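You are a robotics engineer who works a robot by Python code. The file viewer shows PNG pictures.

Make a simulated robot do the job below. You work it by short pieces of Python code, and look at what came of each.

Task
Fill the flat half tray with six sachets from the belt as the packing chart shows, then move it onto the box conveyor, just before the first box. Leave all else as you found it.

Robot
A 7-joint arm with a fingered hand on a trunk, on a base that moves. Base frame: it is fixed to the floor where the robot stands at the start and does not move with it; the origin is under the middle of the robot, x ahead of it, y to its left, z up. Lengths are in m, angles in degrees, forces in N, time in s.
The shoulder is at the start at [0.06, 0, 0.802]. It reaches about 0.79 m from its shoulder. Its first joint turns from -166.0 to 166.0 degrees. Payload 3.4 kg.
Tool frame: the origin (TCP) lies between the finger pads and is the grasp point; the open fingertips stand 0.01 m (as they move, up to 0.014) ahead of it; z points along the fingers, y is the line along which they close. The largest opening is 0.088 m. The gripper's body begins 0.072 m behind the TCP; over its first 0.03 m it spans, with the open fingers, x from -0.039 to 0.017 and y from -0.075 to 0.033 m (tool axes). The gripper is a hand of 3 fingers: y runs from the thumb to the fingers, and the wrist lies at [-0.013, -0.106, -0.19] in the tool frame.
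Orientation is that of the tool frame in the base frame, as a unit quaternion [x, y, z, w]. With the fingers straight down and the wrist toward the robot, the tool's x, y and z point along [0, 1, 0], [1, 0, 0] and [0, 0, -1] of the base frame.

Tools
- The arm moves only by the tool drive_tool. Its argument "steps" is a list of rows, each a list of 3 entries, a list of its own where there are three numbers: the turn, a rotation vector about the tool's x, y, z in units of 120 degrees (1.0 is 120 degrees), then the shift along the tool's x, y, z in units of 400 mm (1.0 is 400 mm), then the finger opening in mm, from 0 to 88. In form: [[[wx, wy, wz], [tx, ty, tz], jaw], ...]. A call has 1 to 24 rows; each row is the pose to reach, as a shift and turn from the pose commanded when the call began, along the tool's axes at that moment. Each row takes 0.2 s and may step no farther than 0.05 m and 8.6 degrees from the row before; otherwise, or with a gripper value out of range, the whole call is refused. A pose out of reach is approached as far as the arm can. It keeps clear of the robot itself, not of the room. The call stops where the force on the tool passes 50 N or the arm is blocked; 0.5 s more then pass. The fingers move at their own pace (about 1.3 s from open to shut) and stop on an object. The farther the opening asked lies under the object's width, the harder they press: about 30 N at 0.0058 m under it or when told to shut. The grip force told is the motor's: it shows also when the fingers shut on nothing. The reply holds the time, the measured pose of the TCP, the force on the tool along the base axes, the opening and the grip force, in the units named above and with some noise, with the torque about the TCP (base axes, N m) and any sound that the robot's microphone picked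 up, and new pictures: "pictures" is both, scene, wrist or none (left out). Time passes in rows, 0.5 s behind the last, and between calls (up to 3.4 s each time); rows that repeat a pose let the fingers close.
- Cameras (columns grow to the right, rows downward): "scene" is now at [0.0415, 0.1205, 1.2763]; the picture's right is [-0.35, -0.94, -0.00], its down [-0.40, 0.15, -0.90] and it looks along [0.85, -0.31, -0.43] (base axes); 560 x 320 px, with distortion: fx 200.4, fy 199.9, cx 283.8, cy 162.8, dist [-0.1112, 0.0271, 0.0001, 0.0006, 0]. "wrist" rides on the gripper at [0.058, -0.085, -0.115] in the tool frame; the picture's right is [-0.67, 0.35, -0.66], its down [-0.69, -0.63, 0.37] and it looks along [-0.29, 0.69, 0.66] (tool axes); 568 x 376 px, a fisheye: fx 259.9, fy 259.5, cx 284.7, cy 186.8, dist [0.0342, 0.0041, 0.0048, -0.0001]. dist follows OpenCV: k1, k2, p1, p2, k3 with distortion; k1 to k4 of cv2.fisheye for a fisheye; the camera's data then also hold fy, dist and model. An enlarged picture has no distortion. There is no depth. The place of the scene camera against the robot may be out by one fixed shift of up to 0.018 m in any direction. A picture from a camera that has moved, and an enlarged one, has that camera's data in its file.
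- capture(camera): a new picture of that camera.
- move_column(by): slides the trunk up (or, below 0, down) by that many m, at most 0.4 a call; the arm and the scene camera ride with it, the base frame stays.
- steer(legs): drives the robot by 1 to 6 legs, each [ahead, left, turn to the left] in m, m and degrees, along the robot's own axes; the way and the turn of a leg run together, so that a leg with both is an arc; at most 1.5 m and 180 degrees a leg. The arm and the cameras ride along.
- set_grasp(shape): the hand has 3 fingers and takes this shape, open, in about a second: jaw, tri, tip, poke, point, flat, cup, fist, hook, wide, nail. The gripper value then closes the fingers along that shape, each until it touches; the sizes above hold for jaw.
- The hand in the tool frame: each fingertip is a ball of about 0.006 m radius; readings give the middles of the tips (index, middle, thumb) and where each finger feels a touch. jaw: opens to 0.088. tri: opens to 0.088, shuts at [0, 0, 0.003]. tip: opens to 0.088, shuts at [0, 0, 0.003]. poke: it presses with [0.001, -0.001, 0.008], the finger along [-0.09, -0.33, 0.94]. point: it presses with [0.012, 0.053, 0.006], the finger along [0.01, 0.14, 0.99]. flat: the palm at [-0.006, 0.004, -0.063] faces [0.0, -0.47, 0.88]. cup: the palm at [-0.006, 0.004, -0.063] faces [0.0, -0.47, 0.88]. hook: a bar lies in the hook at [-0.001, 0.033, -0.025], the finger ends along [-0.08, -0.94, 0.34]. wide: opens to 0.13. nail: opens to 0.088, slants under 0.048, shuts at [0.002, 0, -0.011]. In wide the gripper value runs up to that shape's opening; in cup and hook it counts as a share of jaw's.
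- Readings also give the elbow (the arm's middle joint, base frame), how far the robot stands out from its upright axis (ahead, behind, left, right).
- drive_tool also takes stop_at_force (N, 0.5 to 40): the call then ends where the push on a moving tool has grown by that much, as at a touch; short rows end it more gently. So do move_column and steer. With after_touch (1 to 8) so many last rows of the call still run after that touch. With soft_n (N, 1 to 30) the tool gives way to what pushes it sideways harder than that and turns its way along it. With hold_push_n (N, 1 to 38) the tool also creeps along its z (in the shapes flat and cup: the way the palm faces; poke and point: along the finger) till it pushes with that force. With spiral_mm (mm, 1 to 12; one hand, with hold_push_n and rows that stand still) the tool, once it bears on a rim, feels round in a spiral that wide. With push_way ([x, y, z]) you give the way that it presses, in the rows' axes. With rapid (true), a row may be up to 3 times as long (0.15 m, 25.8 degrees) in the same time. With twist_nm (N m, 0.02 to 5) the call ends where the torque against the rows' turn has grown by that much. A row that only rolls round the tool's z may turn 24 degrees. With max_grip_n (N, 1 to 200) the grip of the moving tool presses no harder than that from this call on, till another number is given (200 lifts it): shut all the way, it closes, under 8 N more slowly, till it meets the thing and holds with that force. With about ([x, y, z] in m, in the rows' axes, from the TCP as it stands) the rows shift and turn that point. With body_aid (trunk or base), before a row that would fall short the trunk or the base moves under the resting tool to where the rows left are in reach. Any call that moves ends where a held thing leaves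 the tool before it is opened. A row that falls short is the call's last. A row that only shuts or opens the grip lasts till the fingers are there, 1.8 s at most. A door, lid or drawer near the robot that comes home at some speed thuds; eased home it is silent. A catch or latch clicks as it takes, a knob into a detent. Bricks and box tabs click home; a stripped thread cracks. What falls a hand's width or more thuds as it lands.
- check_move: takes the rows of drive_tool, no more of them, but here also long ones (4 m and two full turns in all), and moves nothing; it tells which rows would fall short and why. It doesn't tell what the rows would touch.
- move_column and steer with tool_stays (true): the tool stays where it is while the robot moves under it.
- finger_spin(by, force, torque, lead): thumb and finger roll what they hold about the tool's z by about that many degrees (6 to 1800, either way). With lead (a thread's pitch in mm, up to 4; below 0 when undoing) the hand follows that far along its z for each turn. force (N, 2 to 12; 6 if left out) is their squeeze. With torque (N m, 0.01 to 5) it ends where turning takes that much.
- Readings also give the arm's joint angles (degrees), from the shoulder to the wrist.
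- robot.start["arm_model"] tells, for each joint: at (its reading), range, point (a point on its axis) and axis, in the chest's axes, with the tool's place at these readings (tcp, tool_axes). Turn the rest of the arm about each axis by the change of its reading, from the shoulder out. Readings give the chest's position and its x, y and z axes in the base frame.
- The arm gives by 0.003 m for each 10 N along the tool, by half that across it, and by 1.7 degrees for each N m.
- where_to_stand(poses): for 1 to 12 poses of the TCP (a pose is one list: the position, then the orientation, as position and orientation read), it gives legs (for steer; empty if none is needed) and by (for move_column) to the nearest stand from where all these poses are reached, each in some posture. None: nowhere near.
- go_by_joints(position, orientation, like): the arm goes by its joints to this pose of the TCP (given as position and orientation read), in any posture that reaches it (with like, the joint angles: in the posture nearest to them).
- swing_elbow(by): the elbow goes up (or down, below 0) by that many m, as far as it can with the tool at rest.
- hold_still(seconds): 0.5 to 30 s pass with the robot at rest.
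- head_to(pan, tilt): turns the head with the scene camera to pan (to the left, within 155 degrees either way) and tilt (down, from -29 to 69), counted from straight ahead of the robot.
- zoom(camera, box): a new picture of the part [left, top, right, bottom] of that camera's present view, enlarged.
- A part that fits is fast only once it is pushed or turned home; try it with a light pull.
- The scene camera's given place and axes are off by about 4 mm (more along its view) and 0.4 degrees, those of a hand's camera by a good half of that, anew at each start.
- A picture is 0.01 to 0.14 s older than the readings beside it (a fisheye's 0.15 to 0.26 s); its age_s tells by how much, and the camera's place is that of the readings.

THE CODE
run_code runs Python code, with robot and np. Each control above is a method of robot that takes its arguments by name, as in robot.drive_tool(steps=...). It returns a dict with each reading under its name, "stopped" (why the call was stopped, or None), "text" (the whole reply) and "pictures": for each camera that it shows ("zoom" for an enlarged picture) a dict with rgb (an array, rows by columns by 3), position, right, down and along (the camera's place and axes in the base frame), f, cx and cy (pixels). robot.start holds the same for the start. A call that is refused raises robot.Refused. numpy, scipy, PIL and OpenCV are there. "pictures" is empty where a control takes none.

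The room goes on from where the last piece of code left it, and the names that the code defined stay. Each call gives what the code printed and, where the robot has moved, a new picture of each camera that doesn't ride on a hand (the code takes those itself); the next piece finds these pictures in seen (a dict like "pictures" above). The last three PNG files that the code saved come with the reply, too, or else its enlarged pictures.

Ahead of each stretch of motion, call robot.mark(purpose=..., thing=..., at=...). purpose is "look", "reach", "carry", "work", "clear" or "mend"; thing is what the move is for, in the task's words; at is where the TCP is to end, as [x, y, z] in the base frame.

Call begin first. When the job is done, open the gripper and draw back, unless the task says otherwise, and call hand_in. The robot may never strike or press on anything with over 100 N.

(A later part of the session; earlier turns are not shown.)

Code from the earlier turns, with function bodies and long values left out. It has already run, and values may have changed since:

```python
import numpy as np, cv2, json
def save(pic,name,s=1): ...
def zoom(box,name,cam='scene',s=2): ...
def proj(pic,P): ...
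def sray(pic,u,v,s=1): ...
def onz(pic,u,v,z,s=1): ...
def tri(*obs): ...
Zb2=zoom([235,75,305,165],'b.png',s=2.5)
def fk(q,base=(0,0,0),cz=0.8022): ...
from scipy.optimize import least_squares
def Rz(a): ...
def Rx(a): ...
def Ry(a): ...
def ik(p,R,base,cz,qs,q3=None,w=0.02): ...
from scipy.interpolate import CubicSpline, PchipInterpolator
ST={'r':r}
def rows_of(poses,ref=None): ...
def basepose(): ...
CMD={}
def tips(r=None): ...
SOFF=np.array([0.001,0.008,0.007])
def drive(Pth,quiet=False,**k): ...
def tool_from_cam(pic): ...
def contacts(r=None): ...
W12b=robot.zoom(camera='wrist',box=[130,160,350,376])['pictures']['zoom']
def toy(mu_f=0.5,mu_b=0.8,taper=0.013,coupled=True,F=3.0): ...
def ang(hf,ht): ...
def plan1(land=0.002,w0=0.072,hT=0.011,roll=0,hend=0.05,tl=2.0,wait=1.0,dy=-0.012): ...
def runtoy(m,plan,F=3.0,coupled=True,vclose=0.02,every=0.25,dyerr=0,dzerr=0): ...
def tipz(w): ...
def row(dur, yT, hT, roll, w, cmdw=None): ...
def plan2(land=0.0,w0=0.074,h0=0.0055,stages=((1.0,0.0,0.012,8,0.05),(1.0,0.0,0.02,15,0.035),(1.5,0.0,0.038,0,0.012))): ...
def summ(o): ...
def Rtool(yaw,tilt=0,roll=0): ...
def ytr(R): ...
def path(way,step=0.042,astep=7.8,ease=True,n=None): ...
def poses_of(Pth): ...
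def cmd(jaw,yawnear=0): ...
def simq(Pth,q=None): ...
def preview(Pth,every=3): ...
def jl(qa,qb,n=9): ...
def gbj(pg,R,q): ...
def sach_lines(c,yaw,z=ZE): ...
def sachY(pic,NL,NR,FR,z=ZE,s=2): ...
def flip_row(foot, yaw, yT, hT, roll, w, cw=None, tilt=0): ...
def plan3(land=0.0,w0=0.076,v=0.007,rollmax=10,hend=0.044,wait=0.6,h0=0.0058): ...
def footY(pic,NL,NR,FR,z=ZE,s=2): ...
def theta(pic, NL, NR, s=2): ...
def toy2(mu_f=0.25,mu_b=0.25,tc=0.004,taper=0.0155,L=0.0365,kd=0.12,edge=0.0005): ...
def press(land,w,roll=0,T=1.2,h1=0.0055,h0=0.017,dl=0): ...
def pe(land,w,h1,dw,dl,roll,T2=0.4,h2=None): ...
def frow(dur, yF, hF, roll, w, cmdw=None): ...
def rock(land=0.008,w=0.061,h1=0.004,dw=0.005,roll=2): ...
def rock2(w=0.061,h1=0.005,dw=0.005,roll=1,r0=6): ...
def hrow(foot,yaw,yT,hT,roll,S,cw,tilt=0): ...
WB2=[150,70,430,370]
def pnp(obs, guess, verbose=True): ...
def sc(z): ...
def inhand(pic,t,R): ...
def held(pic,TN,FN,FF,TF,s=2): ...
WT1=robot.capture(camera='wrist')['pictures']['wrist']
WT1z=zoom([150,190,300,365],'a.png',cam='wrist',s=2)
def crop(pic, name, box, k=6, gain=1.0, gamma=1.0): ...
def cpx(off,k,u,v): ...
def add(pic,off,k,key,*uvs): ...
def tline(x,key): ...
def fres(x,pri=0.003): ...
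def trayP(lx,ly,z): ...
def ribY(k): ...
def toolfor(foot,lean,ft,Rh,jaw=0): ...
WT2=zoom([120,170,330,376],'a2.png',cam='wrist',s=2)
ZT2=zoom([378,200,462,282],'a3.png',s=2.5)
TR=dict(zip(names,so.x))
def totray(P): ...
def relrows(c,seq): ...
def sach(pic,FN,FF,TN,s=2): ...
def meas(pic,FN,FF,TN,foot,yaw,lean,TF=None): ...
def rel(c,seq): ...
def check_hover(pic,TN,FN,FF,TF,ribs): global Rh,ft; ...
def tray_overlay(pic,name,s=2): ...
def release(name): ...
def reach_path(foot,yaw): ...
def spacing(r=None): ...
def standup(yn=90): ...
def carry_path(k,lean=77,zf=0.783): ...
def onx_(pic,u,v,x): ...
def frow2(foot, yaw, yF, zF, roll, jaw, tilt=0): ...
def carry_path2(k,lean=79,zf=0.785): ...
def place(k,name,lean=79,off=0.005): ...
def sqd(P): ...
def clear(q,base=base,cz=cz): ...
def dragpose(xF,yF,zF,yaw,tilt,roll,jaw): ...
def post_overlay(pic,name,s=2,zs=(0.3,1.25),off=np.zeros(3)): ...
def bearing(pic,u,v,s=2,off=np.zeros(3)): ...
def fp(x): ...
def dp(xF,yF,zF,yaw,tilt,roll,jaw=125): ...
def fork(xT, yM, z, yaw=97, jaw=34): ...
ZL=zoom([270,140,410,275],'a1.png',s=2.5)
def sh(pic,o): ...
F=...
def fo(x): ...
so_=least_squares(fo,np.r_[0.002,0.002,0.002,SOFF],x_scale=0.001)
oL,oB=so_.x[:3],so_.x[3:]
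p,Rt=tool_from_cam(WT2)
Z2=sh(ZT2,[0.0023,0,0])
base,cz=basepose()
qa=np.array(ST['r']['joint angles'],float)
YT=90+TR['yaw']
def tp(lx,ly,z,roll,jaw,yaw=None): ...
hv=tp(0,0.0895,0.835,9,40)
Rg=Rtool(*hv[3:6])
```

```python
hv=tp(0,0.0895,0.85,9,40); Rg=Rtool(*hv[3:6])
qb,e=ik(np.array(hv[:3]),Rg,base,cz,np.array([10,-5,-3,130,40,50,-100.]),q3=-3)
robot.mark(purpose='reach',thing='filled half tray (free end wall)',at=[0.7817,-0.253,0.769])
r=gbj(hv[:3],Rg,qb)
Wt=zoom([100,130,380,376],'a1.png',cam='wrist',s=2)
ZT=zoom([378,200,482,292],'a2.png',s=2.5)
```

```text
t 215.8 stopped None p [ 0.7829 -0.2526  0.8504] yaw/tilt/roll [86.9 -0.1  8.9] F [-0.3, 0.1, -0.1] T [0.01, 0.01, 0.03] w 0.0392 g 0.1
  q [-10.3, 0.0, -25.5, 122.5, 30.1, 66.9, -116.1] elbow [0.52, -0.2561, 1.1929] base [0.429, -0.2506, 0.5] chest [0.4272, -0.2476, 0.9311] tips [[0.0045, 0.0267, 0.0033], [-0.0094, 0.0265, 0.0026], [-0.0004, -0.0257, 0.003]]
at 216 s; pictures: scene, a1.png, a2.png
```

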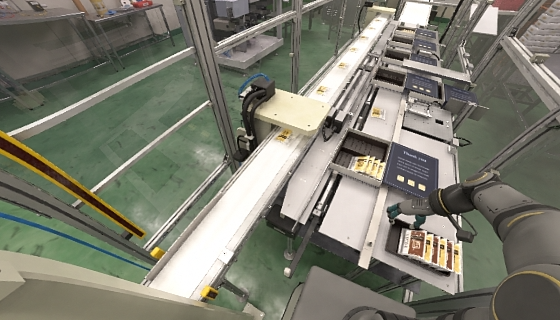

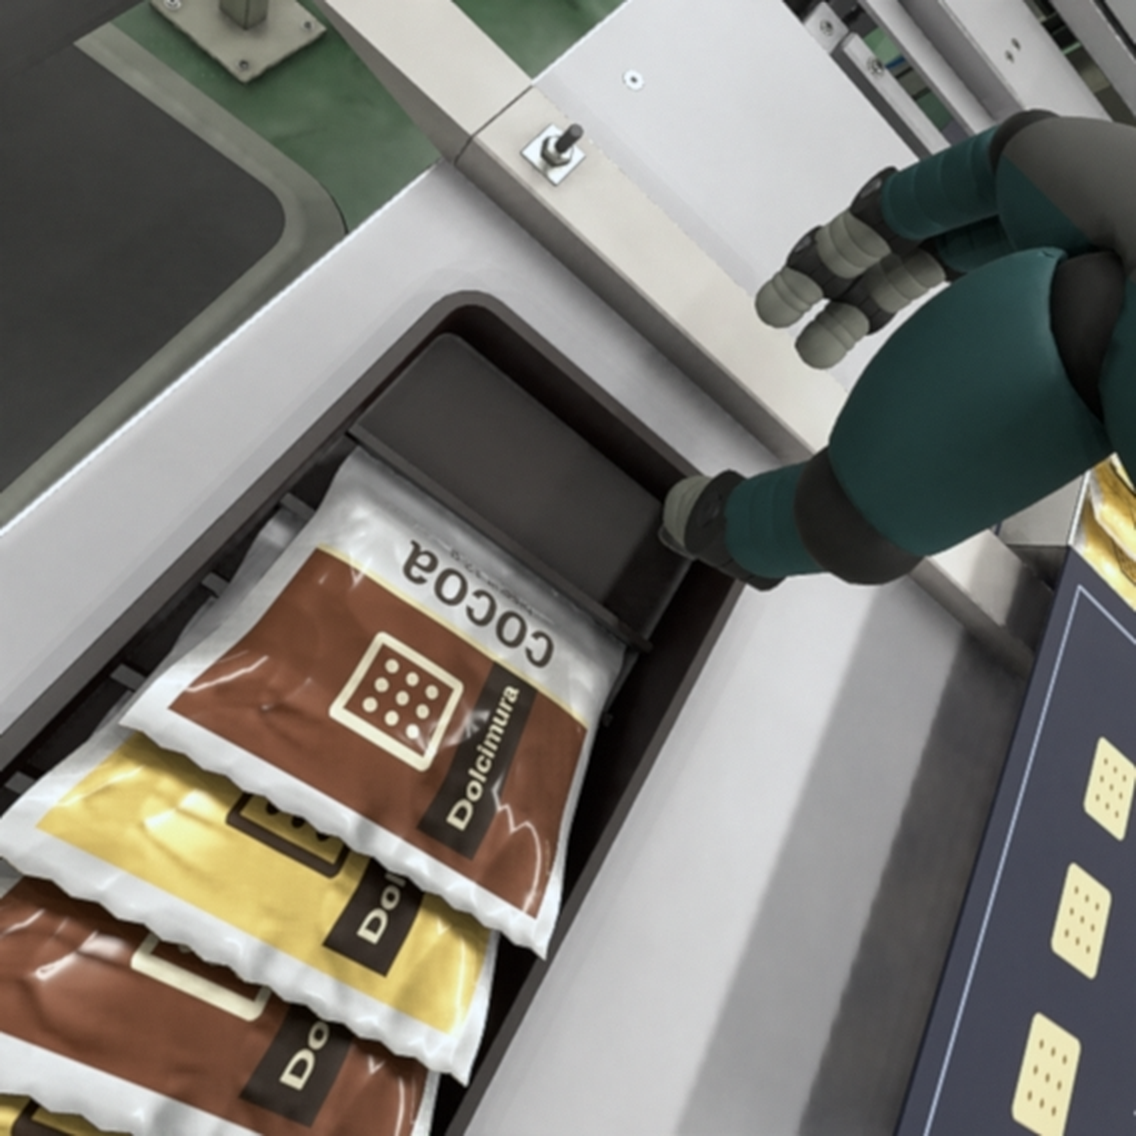

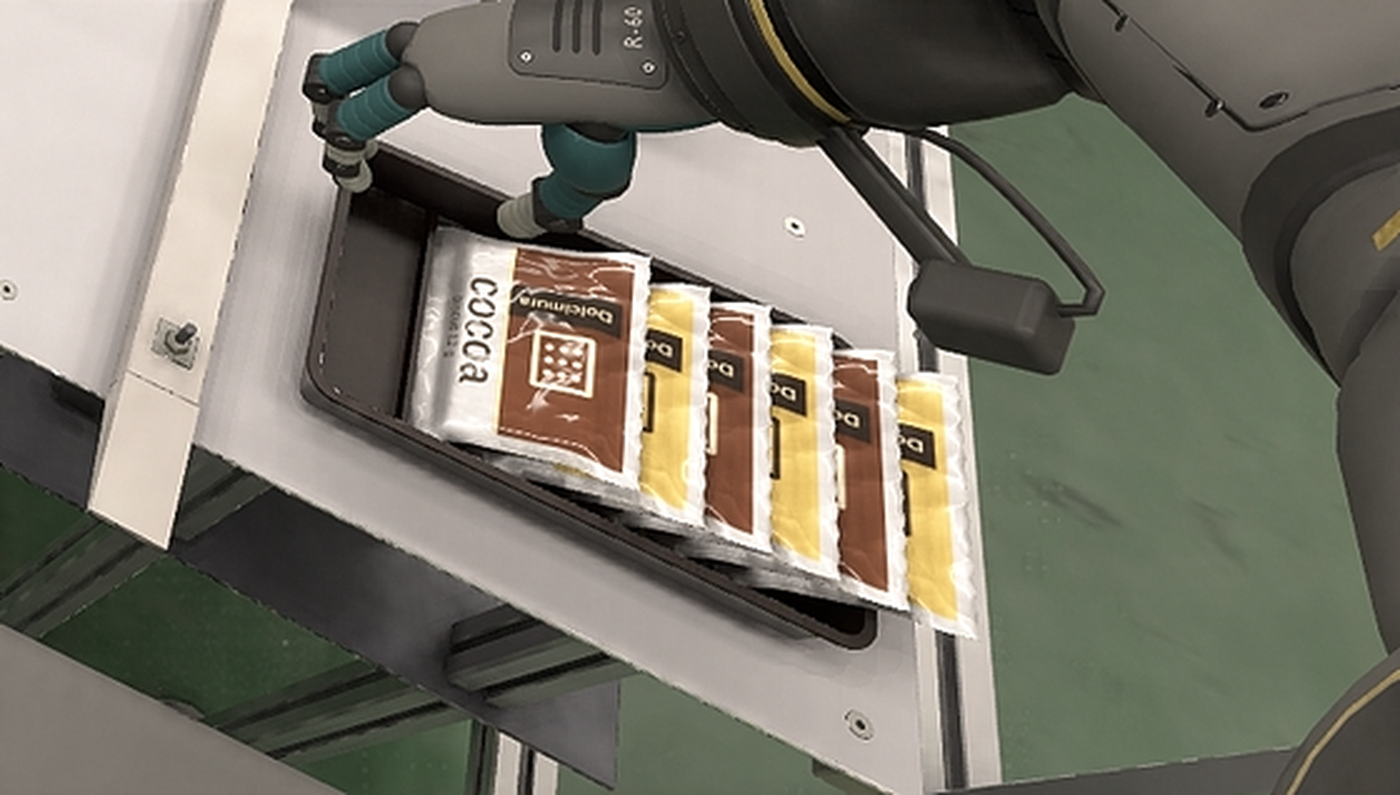

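```python
for nm,z,uvs in (('rim outer L',TR['zr'],((510,307),(705,476))),('rim inner L',TR['zr'],((495,318),(675,482))),('floor L',TR['zf'],((465,342),(660,498))),('rim near',TR['zr'],((440,300),(0,735))),('rim far',TR['zr'],((745,585),(465,1136))),('rib6',TR['zf']+TR['hr'],((352,430),(650,648))),
                 ('rail foot',0.753,((455,162),(790,462))),('rail top R',0.7725,((472,135),(815,452))),('rail top L',0.7725,((532,85),(755,305)))):
    print(nm,[totray(onz(Wt,*uv,z,2))[:2].round(4) for uv in uvs])
print(tool_from_cam(Wt)[0].round(4),CMD['p'].round(4))
print('screw',tri((Wt,633,80,2),(W12b,483,673,2)),'bolt',tri((Wt,574,131,2),(W12b,599,955,2)),tri((Wt,574,131,2),(WT1z,378,970,2)))
print('lid corner',tri((Wt,1072,545,2),(WT1,168,238,2)))
```

```text
rim outer L [array([-0.0431,  0.0995]), array([0.0305, 0.0995])]
rim inner L [array([-0.044 ,  0.0946]), array([0.0235, 0.0924])]
floor L [array([-0.0439,  0.0914]), array([0.0308, 0.0929])]
rim near [array([-0.0569,  0.0889]), array([-0.0568, -0.0161])]
rim far [array([0.0594, 0.0827]), array([ 0.0606, -0.0355])]
rib6 [array([-0.0495,  0.0562]), array([0.0513, 0.0573])]
rail foot [array([-0.0818,  0.1314]), array([0.0669, 0.1331])]
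rail top R [array([-0.0823,  0.1315]), array([0.0625, 0.1324])]
rail top L [array([-0.0822,  0.1574]), array([0.0157, 0.1574])]
[ 0.7805 -0.2523  0.8505] [ 0.7817 -0.2521  0.85  ]
screw (array([ 0.7244, -0.1337,  0.7506]), [0.0004, 0.0004]) bolt (array([ 0.7211, -0.1939,  0.7911]), [0.0005, 0.0005]) (array([ 0.722 , -0.1978,  0.7955]), [0.0014, 0.0014])
lid corner (array([ 0.9382, -0.1944,  0.8082]), [0.0022, 0.0022])
at 216 s; pictures: none, as the robot has not moved
```

```python
LX0,LY0=0.0016,0.0940
Pth=[tp(LX0,ly,z,9,22) for ly,z in ((0.0915,0.832),(0.0935,0.806),(LY0,0.786),(LY0,0.774),(LY0,0.7695))]
r=drive(Pth); contacts(); print([totray(t).round(4) for t in tips()])
Wt=zoom(WB2,'a1.png',cam='wrist',s=2)
ZT=zoom([372,205,432,265],'a2.png',s=2.5)
```

```text
t 217.4 stopped None p [ 0.7852 -0.2468  0.7703] yaw/tilt/roll [86.9 -0.   8.7] F [0.7, -2.5, 2.8] T [0.09, -0.05, -0.04] w 0.0202 g 0.1
  q [-8.5, 11.5, -24.0, 127.1, 40.1, 56.1, -128.6] elbow [0.5734, -0.2497, 1.1785] base [0.429, -0.2506, 0.5] chest [0.4271, -0.2479, 0.9312] tips [[0.0045, 0.0177, 0.0034], [-0.0096, 0.0147, 0.0035], [-0.0006, -0.0165, 0.0018]]
   {'touch': [None, [-0.0085, 0.0347, -0.0079], None], "joints allow a turn about the tool's z of": [40.0, -150.0]}
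  err [1.6 0.8 0.8]
   index [0.0045, 0.0177, 0.0034] None None
   middle [-0.0096, 0.0147, 0.0035] [-0.0085, 0.0347, -0.0079] [  1.1  20.  -11.4]
   thumb [-0.0006, -0.0165, 0.0018] None None
[array([-0.0013,  0.1119,  0.7643]), array([0.0128, 0.1089, 0.7646]), array([0.0038, 0.0784, 0.771 ])]
at 217 s; pictures: scene, a1.png, a2.png
```

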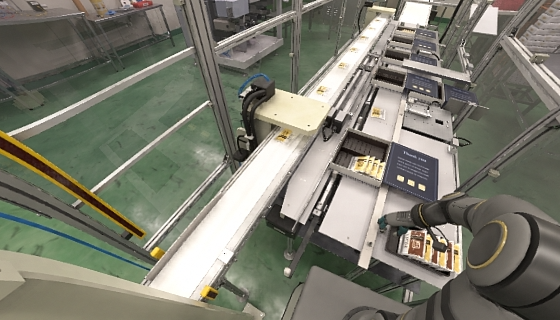

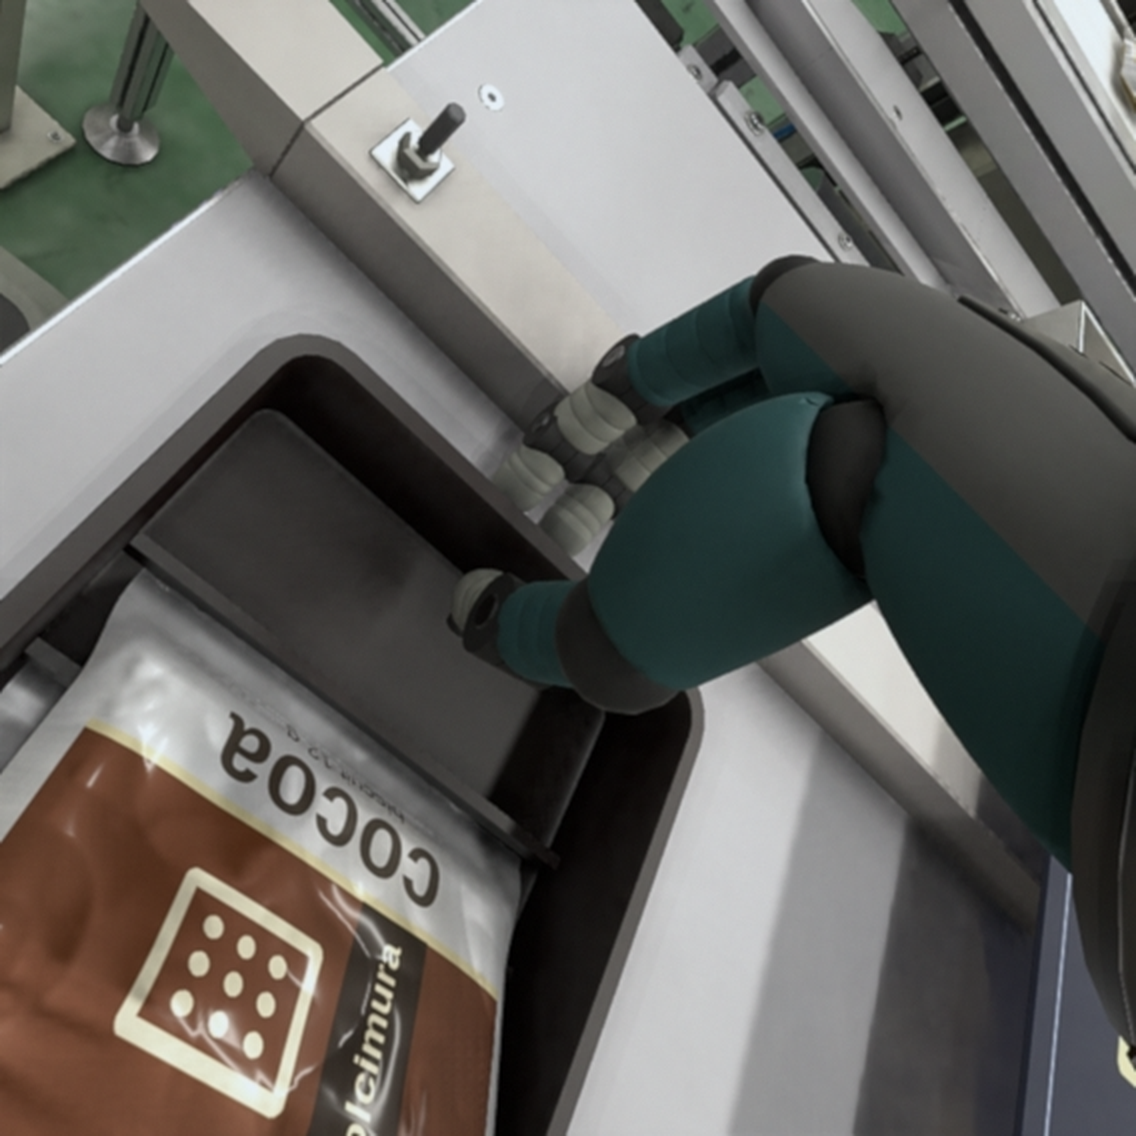

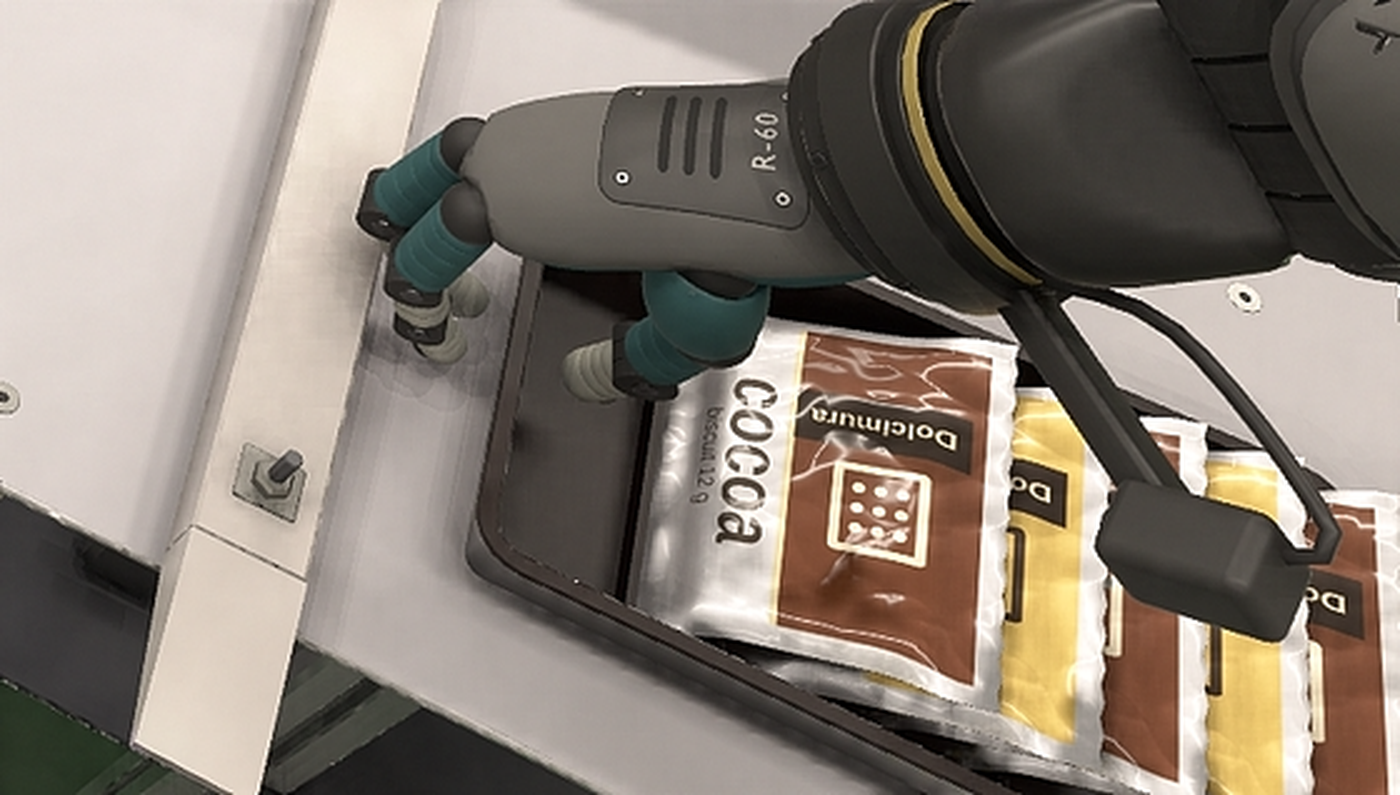

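```python
for nm,z,uvs in (('rim outer L',TR['zr'],((345,347),(585,572))),('rim inner L',TR['zr'],((335,365),(560,580))),('floor L',TR['zf'],((290,418),(462,572)))):
    print(nm,[totray(onz(Wt,*uv,z,2))[:2].round(4) for uv in uvs])
print(totray(tool_from_cam(Wt)[0]).round(4))
Pth=[tp(LX0-0.0005,0.0925,0.7712,8,22),tp(LX0-0.0005,0.0925,0.7712,8,0),tp(LX0-0.0005,0.0925,0.7712,8,0),tp(LX0-0.0005,0.0925,0.7712,8,0)]
r=drive(Pth,max_grip_n=25); contacts(); print([totray(t).round(4) for t in tips()])
Wt=zoom(WB2,'a1.png',cam='wrist',s=2)
ZT=zoom([378,200,482,292],'a2.png',s=2.5)
```

```text
rim outer L [array([-0.0493,  0.0983]), array([0.0144, 0.0989])]
rim inner L [array([-0.0484,  0.0944]), array([0.0102, 0.0938])]
floor L [array([-0.0463,  0.0911]), array([0.0006, 0.091 ])]
[0.001  0.0936 0.7714]
t 219.4 stopped None p [ 0.7849 -0.2482  0.7715] yaw/tilt/roll [86.8 -0.   8.5] F [-0.6, -0.5, -0.3] T [-0.02, 0.01, 0.04] w 0.0 g 25.1
  q [-8.2, 11.5, -24.2, 127.0, 40.2, 56.7, -129.0] elbow [0.5707, -0.2516, 1.1821] base [0.429, -0.2506, 0.5] chest [0.4272, -0.2475, 0.9311] tips [[0.0054, 0.0014, 0.0032], [-0.0109, 0.0021, 0.0032], [0.0002, -0.0073, 0.0024]]
   {'mean force': [-0.15, 0.09, 0.12], 'touch': [[0.0044, 0.0, -0.0009], [-0.0113, -0.0021, 0.0032], [0.0002, -0.003, 0.0013]], "joints allow a turn about the tool's z of": [40.0, -150.0]}
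  err [1.9 0.9 0.3]
   index [0.0054, 0.0014, 0.0032] [0.0044, 0.0, -0.0009] [-1.  -1.4 -4.1]
   middle [-0.0109, 0.0021, 0.0032] [-0.0113, -0.0021, 0.0032] [-0.4 -4.2  0. ]
   thumb [0.0002, -0.0073, 0.0024] [0.0002, -0.003, 0.0013] [ 0.   4.3 -1.1]
[array([-0.0024,  0.0944,  0.7681]), array([0.0139, 0.0951, 0.768 ]), array([0.0027, 0.0859, 0.7702])]
at 219 s; pictures: scene, a1.png, a2.png
```

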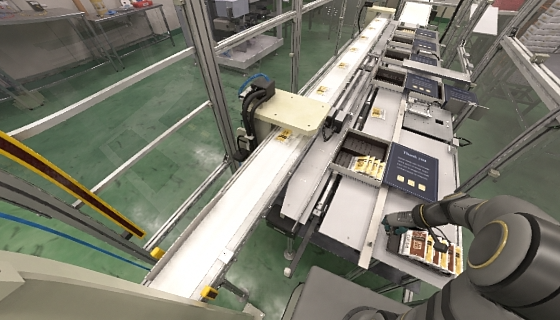

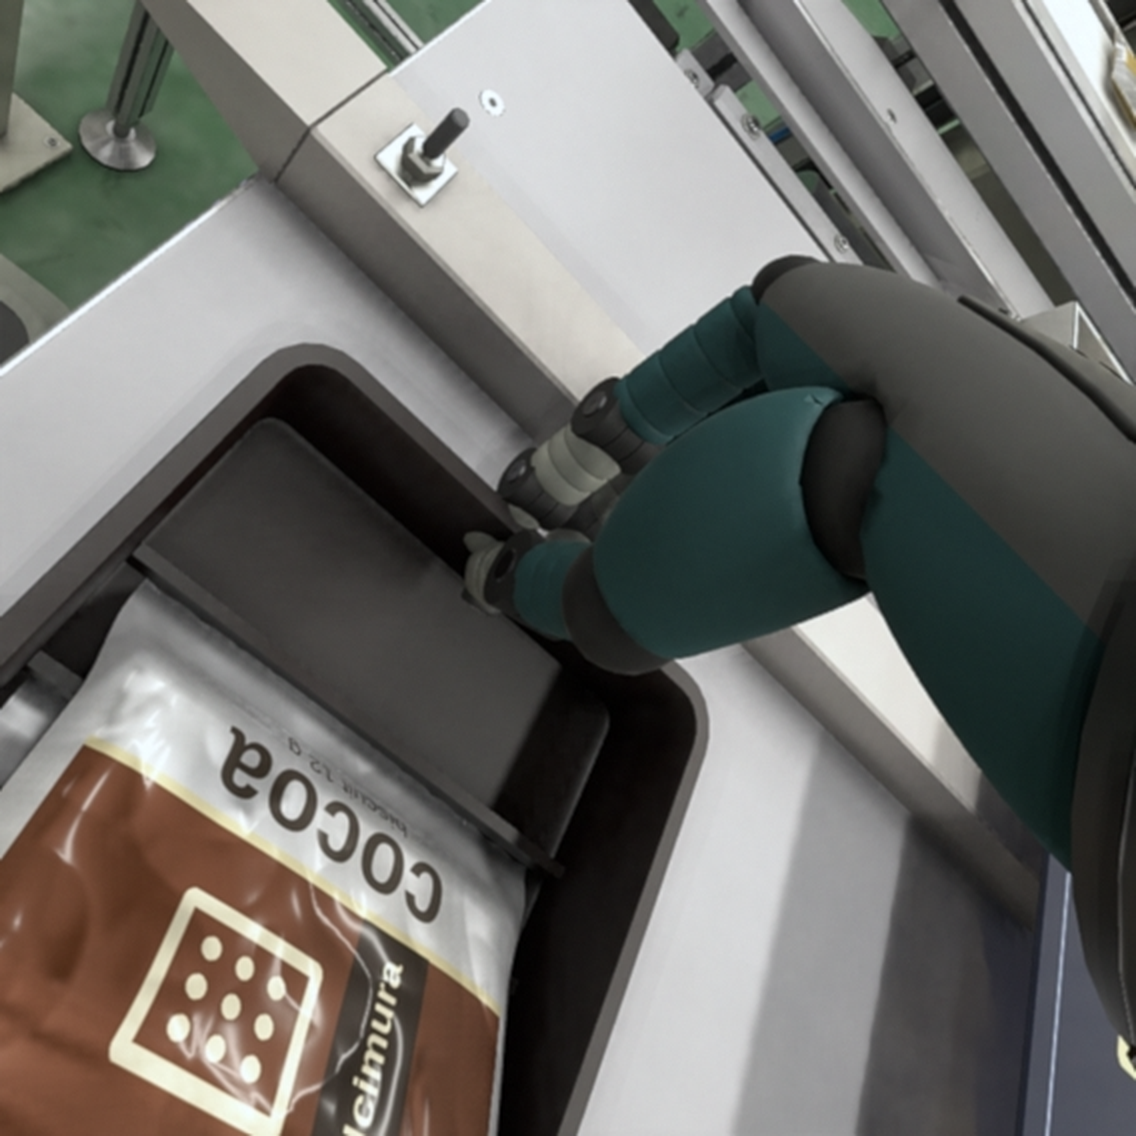

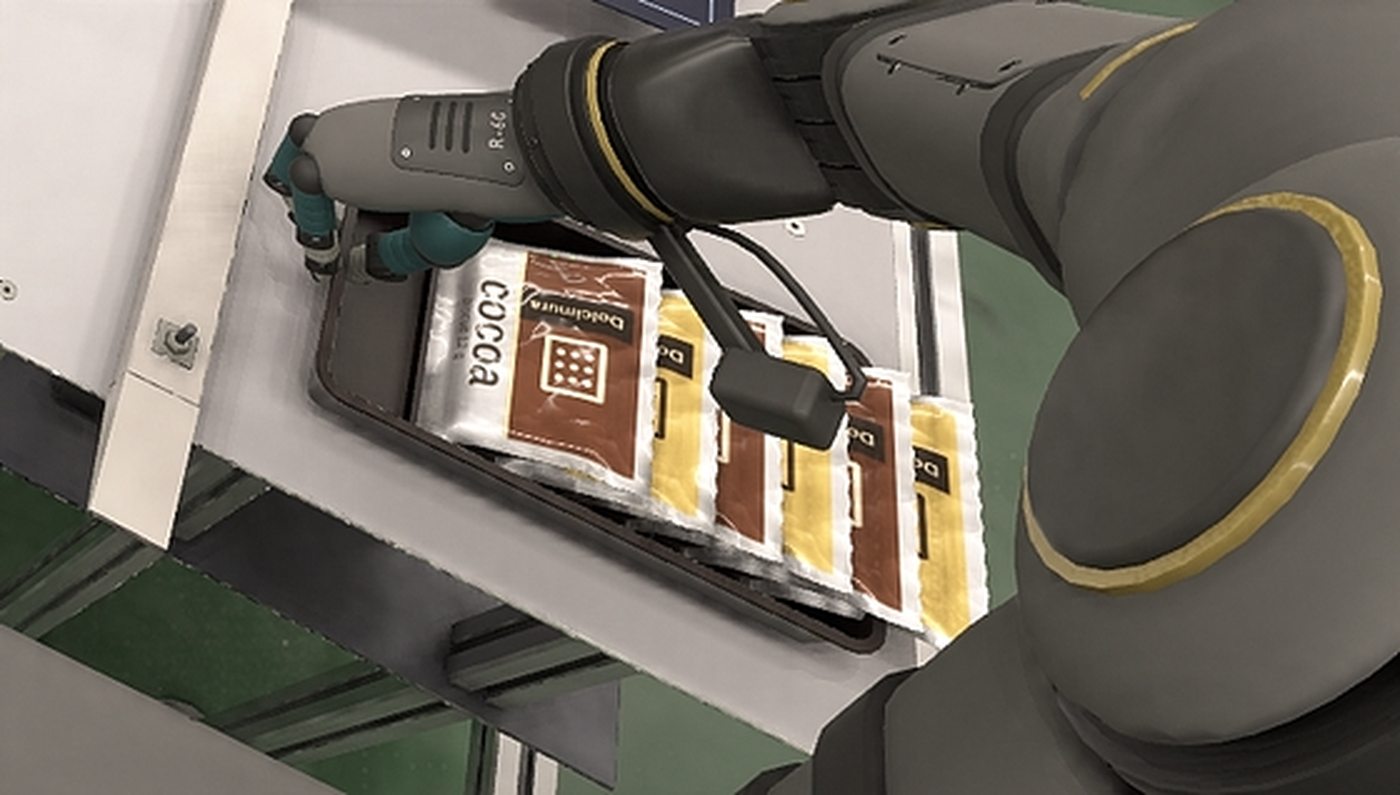

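```python
ZT2_=zoom([392,220,472,280],'a1.png',s=2.5)
Wu=zoom([20,200,300,376],'a2.png',cam='wrist',s=2)
Wf=robot.capture(camera='wrist')['pictures']['wrist']; save(Wf,'a3.png',2)
```

```text
at 219 s; pictures: a1.png, a2.png, a3.png
```

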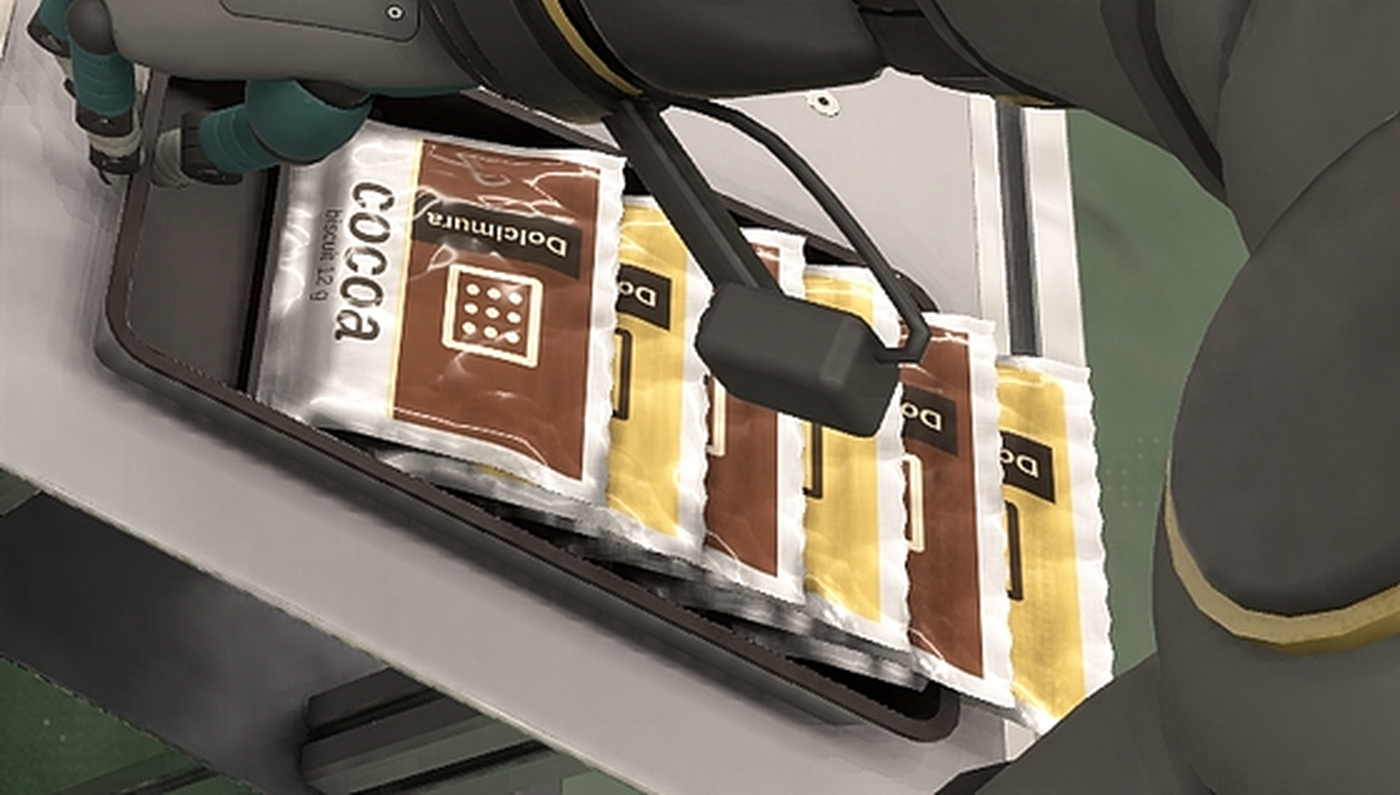

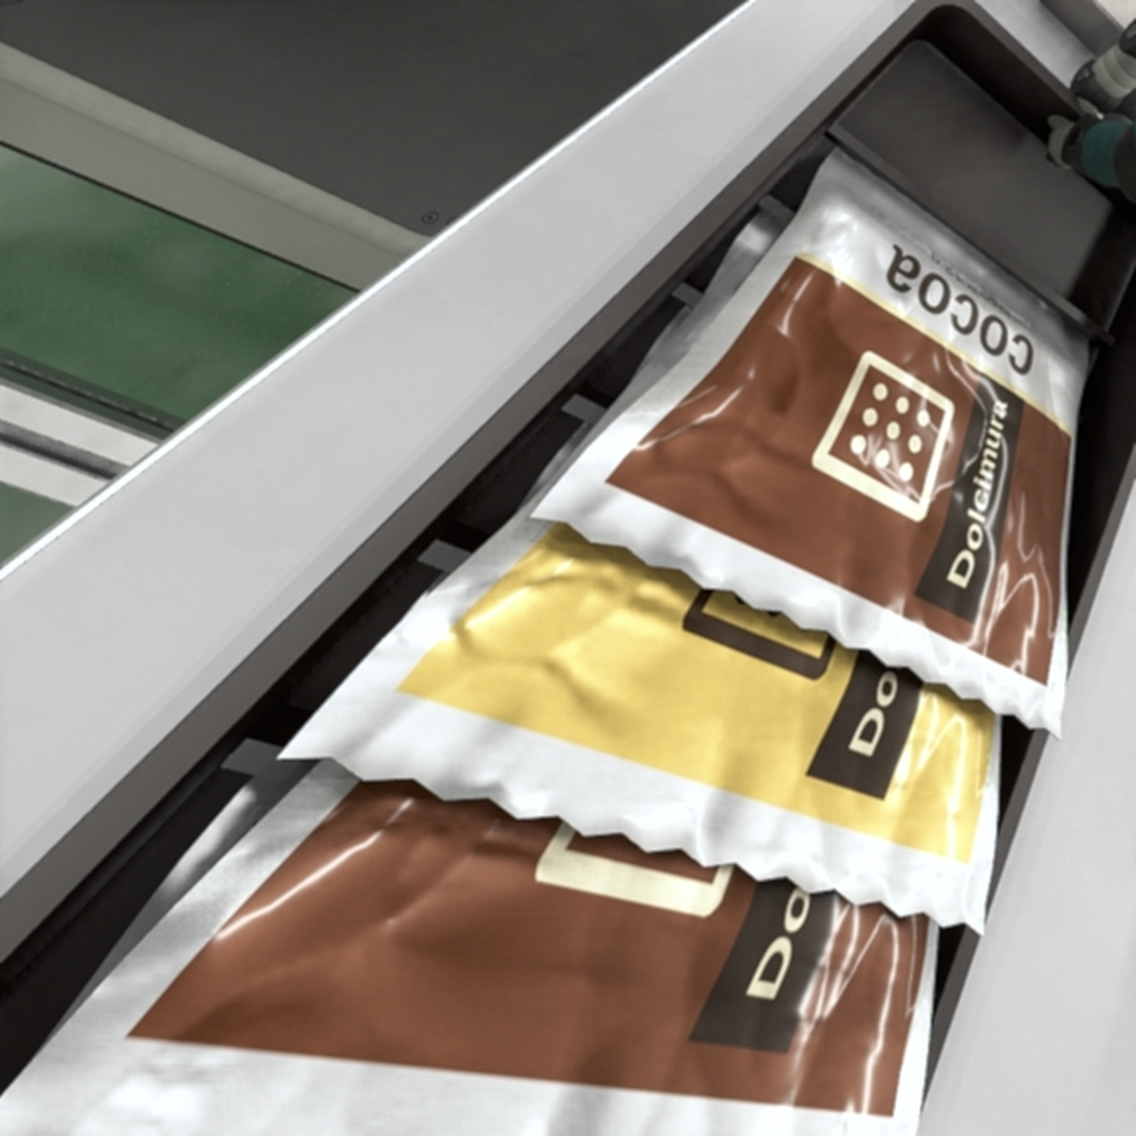

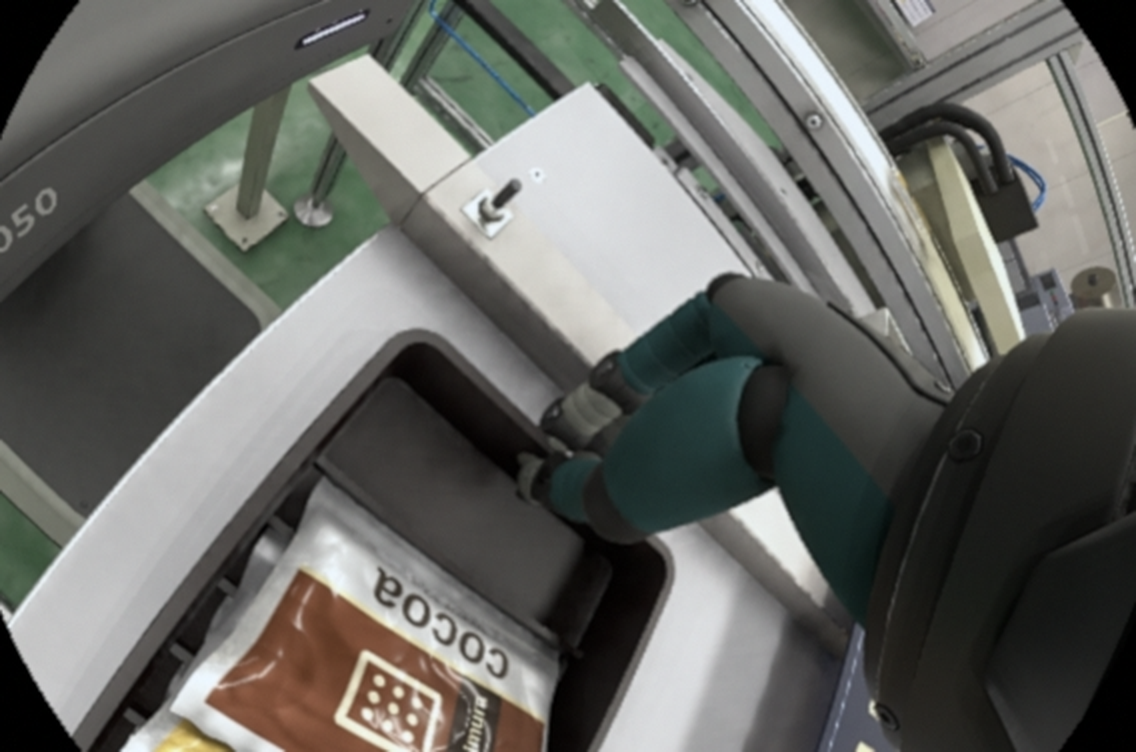

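```python
LXg,LYg=LX0-0.0005,0.0925
robot.mark(purpose='carry',thing='filled half tray',at=[float(v) for v in trayP(0.066,0.338,0.771)])
Pth=[tp(LXg,LYg,z,ro,0) for z,ro in ((0.7725,10.5),(0.775,14),(0.7785,17.5),(0.7825,20.5),(0.7865,23),(0.789,24.5),(0.790,25))]
r=drive(Pth); contacts(); print([totray(t).round(4) for t in tips()])
Wt=zoom([100,130,380,376],'a1.png',cam='wrist',s=2)
ZT=zoom([378,200,482,292],'a2.png',s=2.5)
```

```text
t 221.2 stopped None p [ 0.783  -0.2473  0.7897] yaw/tilt/roll [86.8  0.2 25. ] F [0.2, -0.3, -1.0] T [0.09, -0.03, 0.02] w 0.0 g 25.8
  q [-18.0, 4.9, -22.3, 127.2, 18.3, 50.0, -102.5] elbow [0.542, -0.2446, 1.1868] base [0.429, -0.2506, 0.5] chest [0.4272, -0.2475, 0.9311] tips [[0.0057, 0.0005, 0.0029], [-0.0108, 0.0003, 0.0023], [0.0011, -0.0071, 0.0028]]
   {'touch': [[0.0045, -0.0017, 0.0044], [-0.0117, -0.0036, 0.0049], [-0.0001, -0.0046, 0.0008]], "joints allow a turn about the tool's z of": [40.0, -150.0]}
  err [ 0.   1.8 -0.3]
   index [0.0057, 0.0005, 0.0029] [0.0045, -0.0017, 0.0044] [-1.2 -2.2  1.5]
   middle [-0.0108, 0.0003, 0.0023] [-0.0117, -0.0036, 0.0049] [-0.9 -3.9  2.6]
   thumb [0.0011, -0.0071, 0.0028] [-0.0001, -0.0046, 0.0008] [-1.2  2.5 -2. ]
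[array([-0.0047,  0.0936,  0.7869]), array([0.0118, 0.0936, 0.7874]), array([-0.0001,  0.0867,  0.7902])]
at 221 s; pictures: scene, a1.png, a2.png
```

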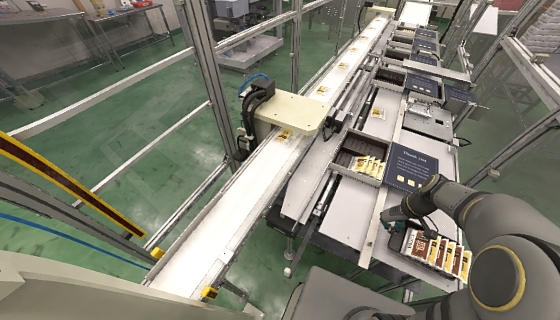

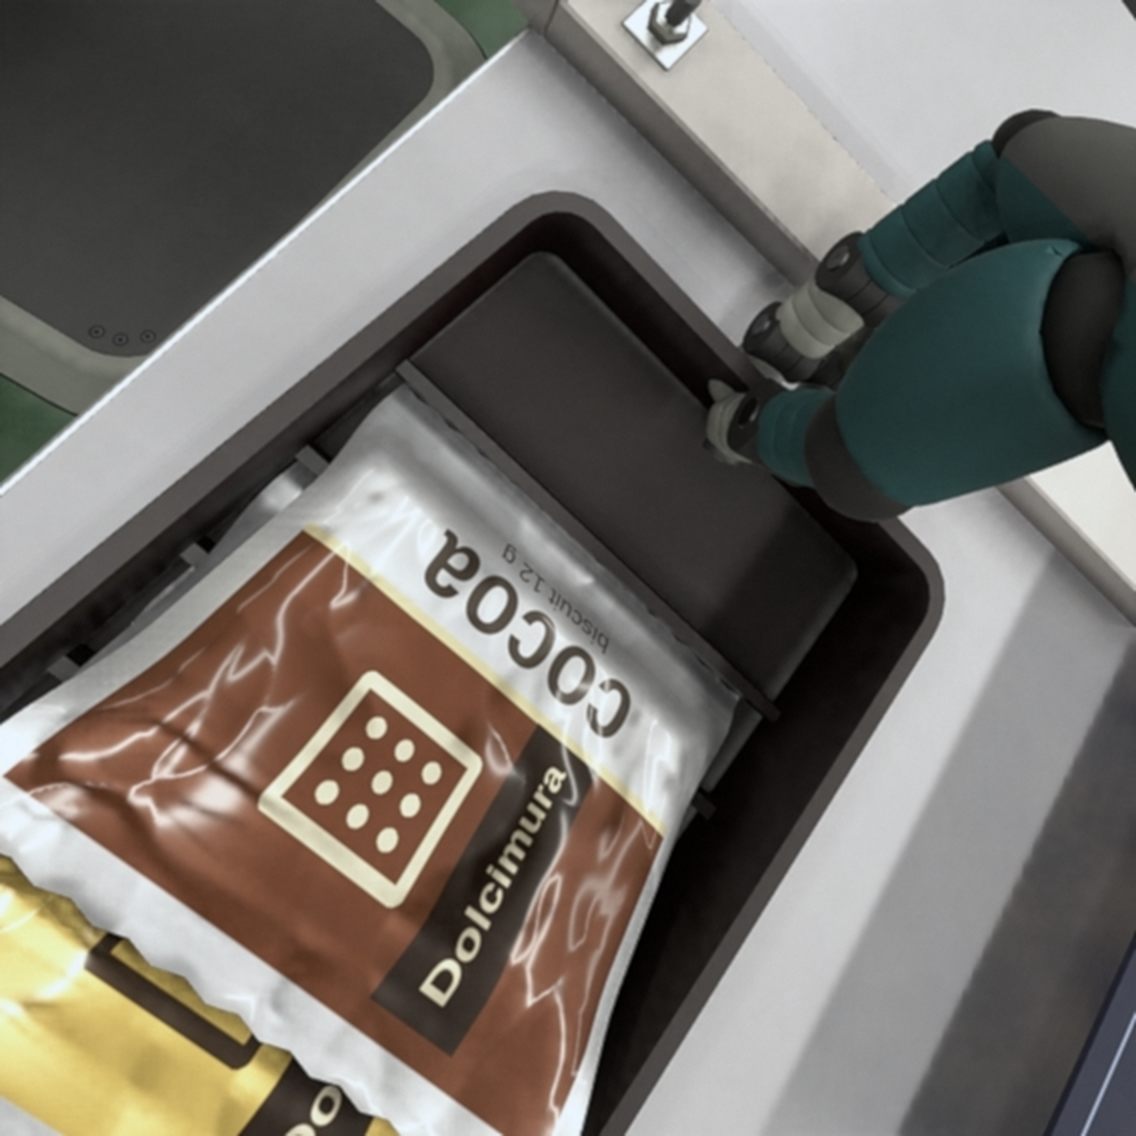

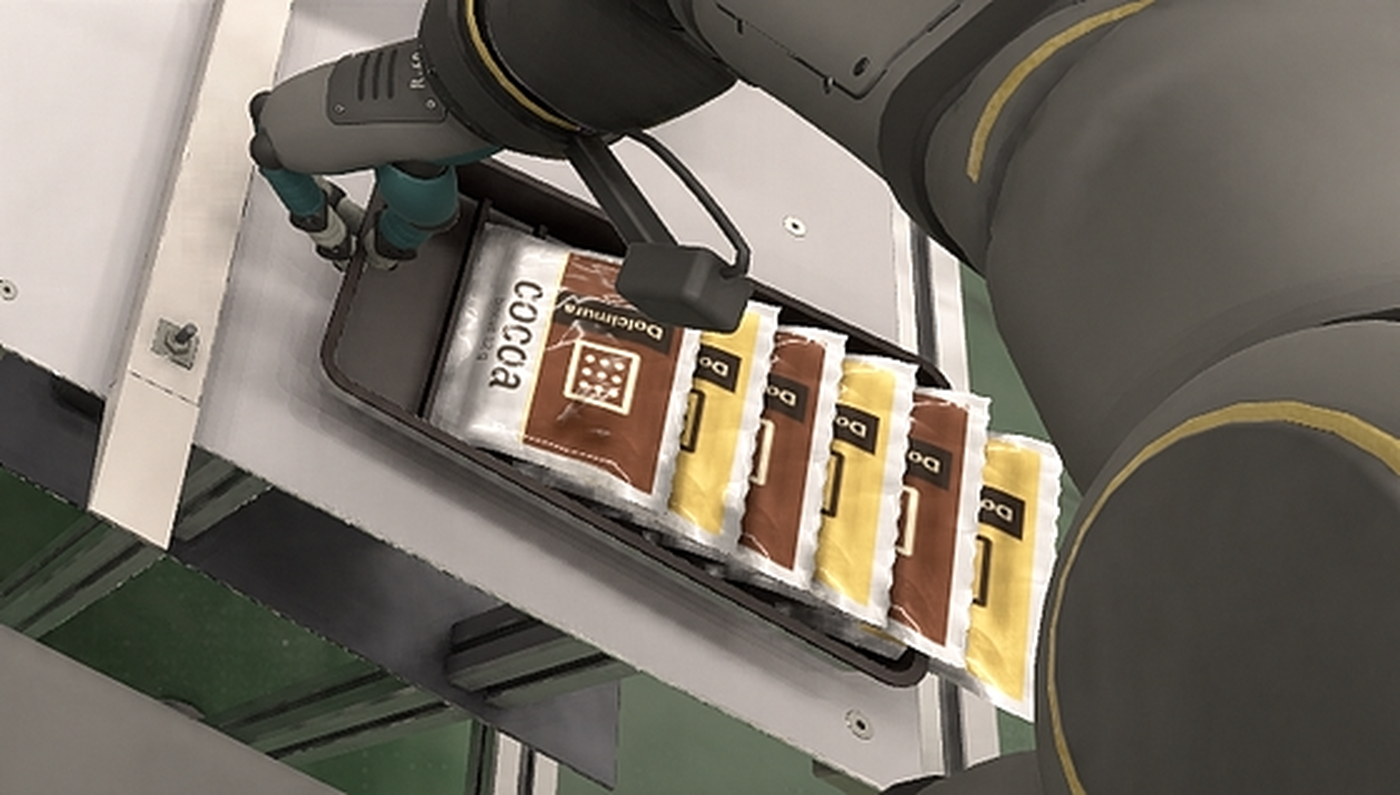

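```python
TM=dict(L=0.187,W=0.1162,lip=0.0047,Wf=0.1013,Lf=0.171,h=0.021,hr=0.0042)
def mline(key):
    # tray's own frame: origin in the middle of the inner floor
    ex,ey=np.array([1.,0,0]),np.array([0,1.,0])
    if key[0]=='r': return np.array([0,-0.0503+0.0202*(int(key[1])-1),TM['hr']]),ex
    sg={'L':1,'R':-1,'F':1,'N':-1}[key[0]]; z=0 if key[1]=='f' else TM['h']
    if key[0] in 'LR': return np.array([0,sg*{'o':TM['L']/2,'i':TM['L']/2-TM['lip'],'f':TM['Lf']/2}[key[1]],z]),ex
    return np.array([sg*{'o':TM['W']/2,'i':TM['W']/2-TM['lip'],'f':TM['Wf']/2}[key[1]],0,z]),ey
def trayfit(obs,g):
    def RT(x): return Rz(x[3])@Rx(x[4])@Ry(x[5])
    def f(x):
        R=RT(x); e=[]
        for pic,s,wt,D in obs:
            for key,uvs in D.items():
                P,a=mline(key); P=x[:3]+R@P; a=R@a
                for uv in uvs:
                    o,d=sray(pic,*uv,s); n=np.cross(d,a); e.append(wt*1000*(P-o)@n/np.linalg.norm(n))
        return e
    s_=least_squares(f,[*g,-3,0,0],x_scale=[.001]*3+[1]*3); x=s_.x; R=RT(x)
    print('centre',totray(x[:3]).round(4),'yaw %.1f, left end up %.1f, far side down %.1f'%tuple(x[3:]),'rms %.2f'%np.sqrt(np.mean(np.square(s_.fun))))
    print('  bottom corners',[totray(x[:3]+R@[a*0.052,b*0.087,-0.003]).round(3) for a,b in ((-1,1),(1,1),(-1,-1),(1,-1))])
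    return x[:3],R
DW={'Lo':[(600,205),(740,350),(900,518)],'Li':[(590,222),(730,372)],'Lf':[(560,262),(705,405),(790,487),(848,555)],'No':[(520,202),(0,617)],'Ni':[(525,228),(0,668)],'Nf':[(525,258),(415,357)],
    'Fo':[(935,625),(625,1136)],'Fi':[(922,618),(598,1136)],'Ff':[(852,590),(778,700)],'r6':[(403,368),(775,715)]}
DS={'No':[(345,392),(895,683)],'Lo':[(322,345),(365,225)],'Fo':[(475,160),(600,215),(800,305),(925,365)]}
trayfit([(Wt,2,1,DW)],trayP(0,0,0.775))
Tc,TRm=trayfit([(Wt,2,1,DW),(sh(ZT,[0.001,0.004,0.003]),2.5,0.5,DS)],trayP(0,0,0.775))
```

```text
centre [-0.0061  0.0039  0.7816] yaw -7.9, left end up -3.9, far side down -5.6 rms 0.45
  bottom corners [array([-0.05 ,  0.094,  0.768]), array([0.053, 0.086, 0.778]), array([-0.065, -0.079,  0.779]), array([ 0.038, -0.087,  0.79 ])]
centre [-0.0063  0.0034  0.7812] yaw -7.5, left end up -2.0, far side down -4.1 rms 0.89
  bottom corners [array([-0.051,  0.094,  0.771]), array([0.052, 0.086, 0.779]), array([-0.065, -0.079,  0.778]), array([ 0.039, -0.087,  0.785])]
at 221 s; pictures: none, as the robot has not moved
```

```python
Rnow=Rz(-7.7)@Rx(-3.0)@Ry(-4.9); Tc=np.array(Tc)
pH,RH=CMD['p'].copy(),CMD['R'].copy()
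def intool(Tc,Rn,pH,RH): return RH.T@(Tc-pH),RH.T@Rn
tT,RT_=intool(Tc,Rnow,pH,RH)
def handfor(lx,ly,zb,pitch=0,jaw=0):
    # tray centre at (lx,ly), underside at zb, pitch = left end up
    Rd=Rz(TR['yaw'])@Rx(pitch); Rh_=Rd@RT_.T; y,t,ro=ytr(Rh_)
    return np.array([*(trayP(lx,ly,zb+0.003)-Rh_@tT),y,t,ro,jaw])
def trayof(w):
    R=Rtool(*w[3:6]); return np.array(w[:3])+R@tT,R@RT_
def lowest(w):
    c,R=trayof(w); return [totray(c+R@[a*0.052,b*0.087,-0.003]).round(3) for a,b in ((-1,1),(1,1),(-1,-1),(1,-1))]
c=np.array(cmd(0,90))
way=[c,handfor(0.012,0.018,0.792),handfor(0.045,0.12,0.796),handfor(0.063,0.235,0.792),handfor(0.065,0.253,0.781)]
print(np.round(way,4))
W_=np.array(way); seg=np.r_[0,np.cumsum([np.linalg.norm(W_[i+1,:3]-W_[i,:3])+0.002*np.abs(W_[i+1,3:6]-W_[i,3:6]).max() for i in range(len(W_)-1)])]
fI=PchipInterpolator(seg,W_); N=18; u=np.arange(1,N+1)/N; Pth=fI(seg[-1]*(3*u**2-2*u**3))
for i in range(0,N,2): print(np.round(Pth[i],3),min(p[2] for p in lowest(Pth[i])),lowest(Pth[i])[0][:2])
print(simq(Pth)[-1].round(0),robot.check_move(steps=rows_of(poses_of(Pth),(CMD['p'],CMD['R'])))['text'][:200])
```

```text
[[ 0.783  -0.2491  0.79   86.9521  0.     25.      0.    ]
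 [ 0.796  -0.2355  0.8084 91.6132  4.6407 21.6122  0.    ]
 [ 0.8343 -0.1354  0.8124 91.6132  4.6407 21.6122  0.    ]
 [ 0.8584 -0.0215  0.8084 91.6132  4.6407 21.6122  0.    ]
 [ 0.8614 -0.0036  0.7974 91.6132  4.6407 21.6122  0.    ]]
[ 0.784 -0.248  0.792 87.371  0.417 24.696  0.   ] 0.771 [-0.05   0.094]
[ 0.791 -0.242  0.803 90.447  3.479 22.46   0.   ] 0.786 [-0.045  0.099]
[ 0.802 -0.225  0.81  91.613  4.641 21.612  0.   ] 0.793 [-0.034  0.116]
[ 0.818 -0.186  0.812 91.613  4.641 21.612  0.   ] 0.795 [-0.02   0.155]
[ 0.834 -0.138  0.812 91.613  4.641 21.612  0.   ] 0.796 [-0.008  0.204]
[ 0.845 -0.093  0.812 91.613  4.641 21.612  0.   ] 0.796 [0.001 0.25 ]
[ 0.853 -0.051  0.811 91.613  4.641 21.612  0.   ] 0.794 [0.007 0.292]
[ 0.858 -0.021  0.808 91.613  4.641 21.612  0.   ] 0.792 [0.011 0.322]
[ 0.861 -0.006  0.799 91.613  4.641 21.612  0.   ] 0.783 [0.013 0.338]
[-36.  33. -11.  86.  25.  61. -76.] every row is in reach
fingertips at the last pose, as now bent (base frame): [[0.856, -0.004, 0.795], [0.872, -0.003, 0.794], [0.861, -0.011, 0.798]]
at 221 s; pictures: scene
```

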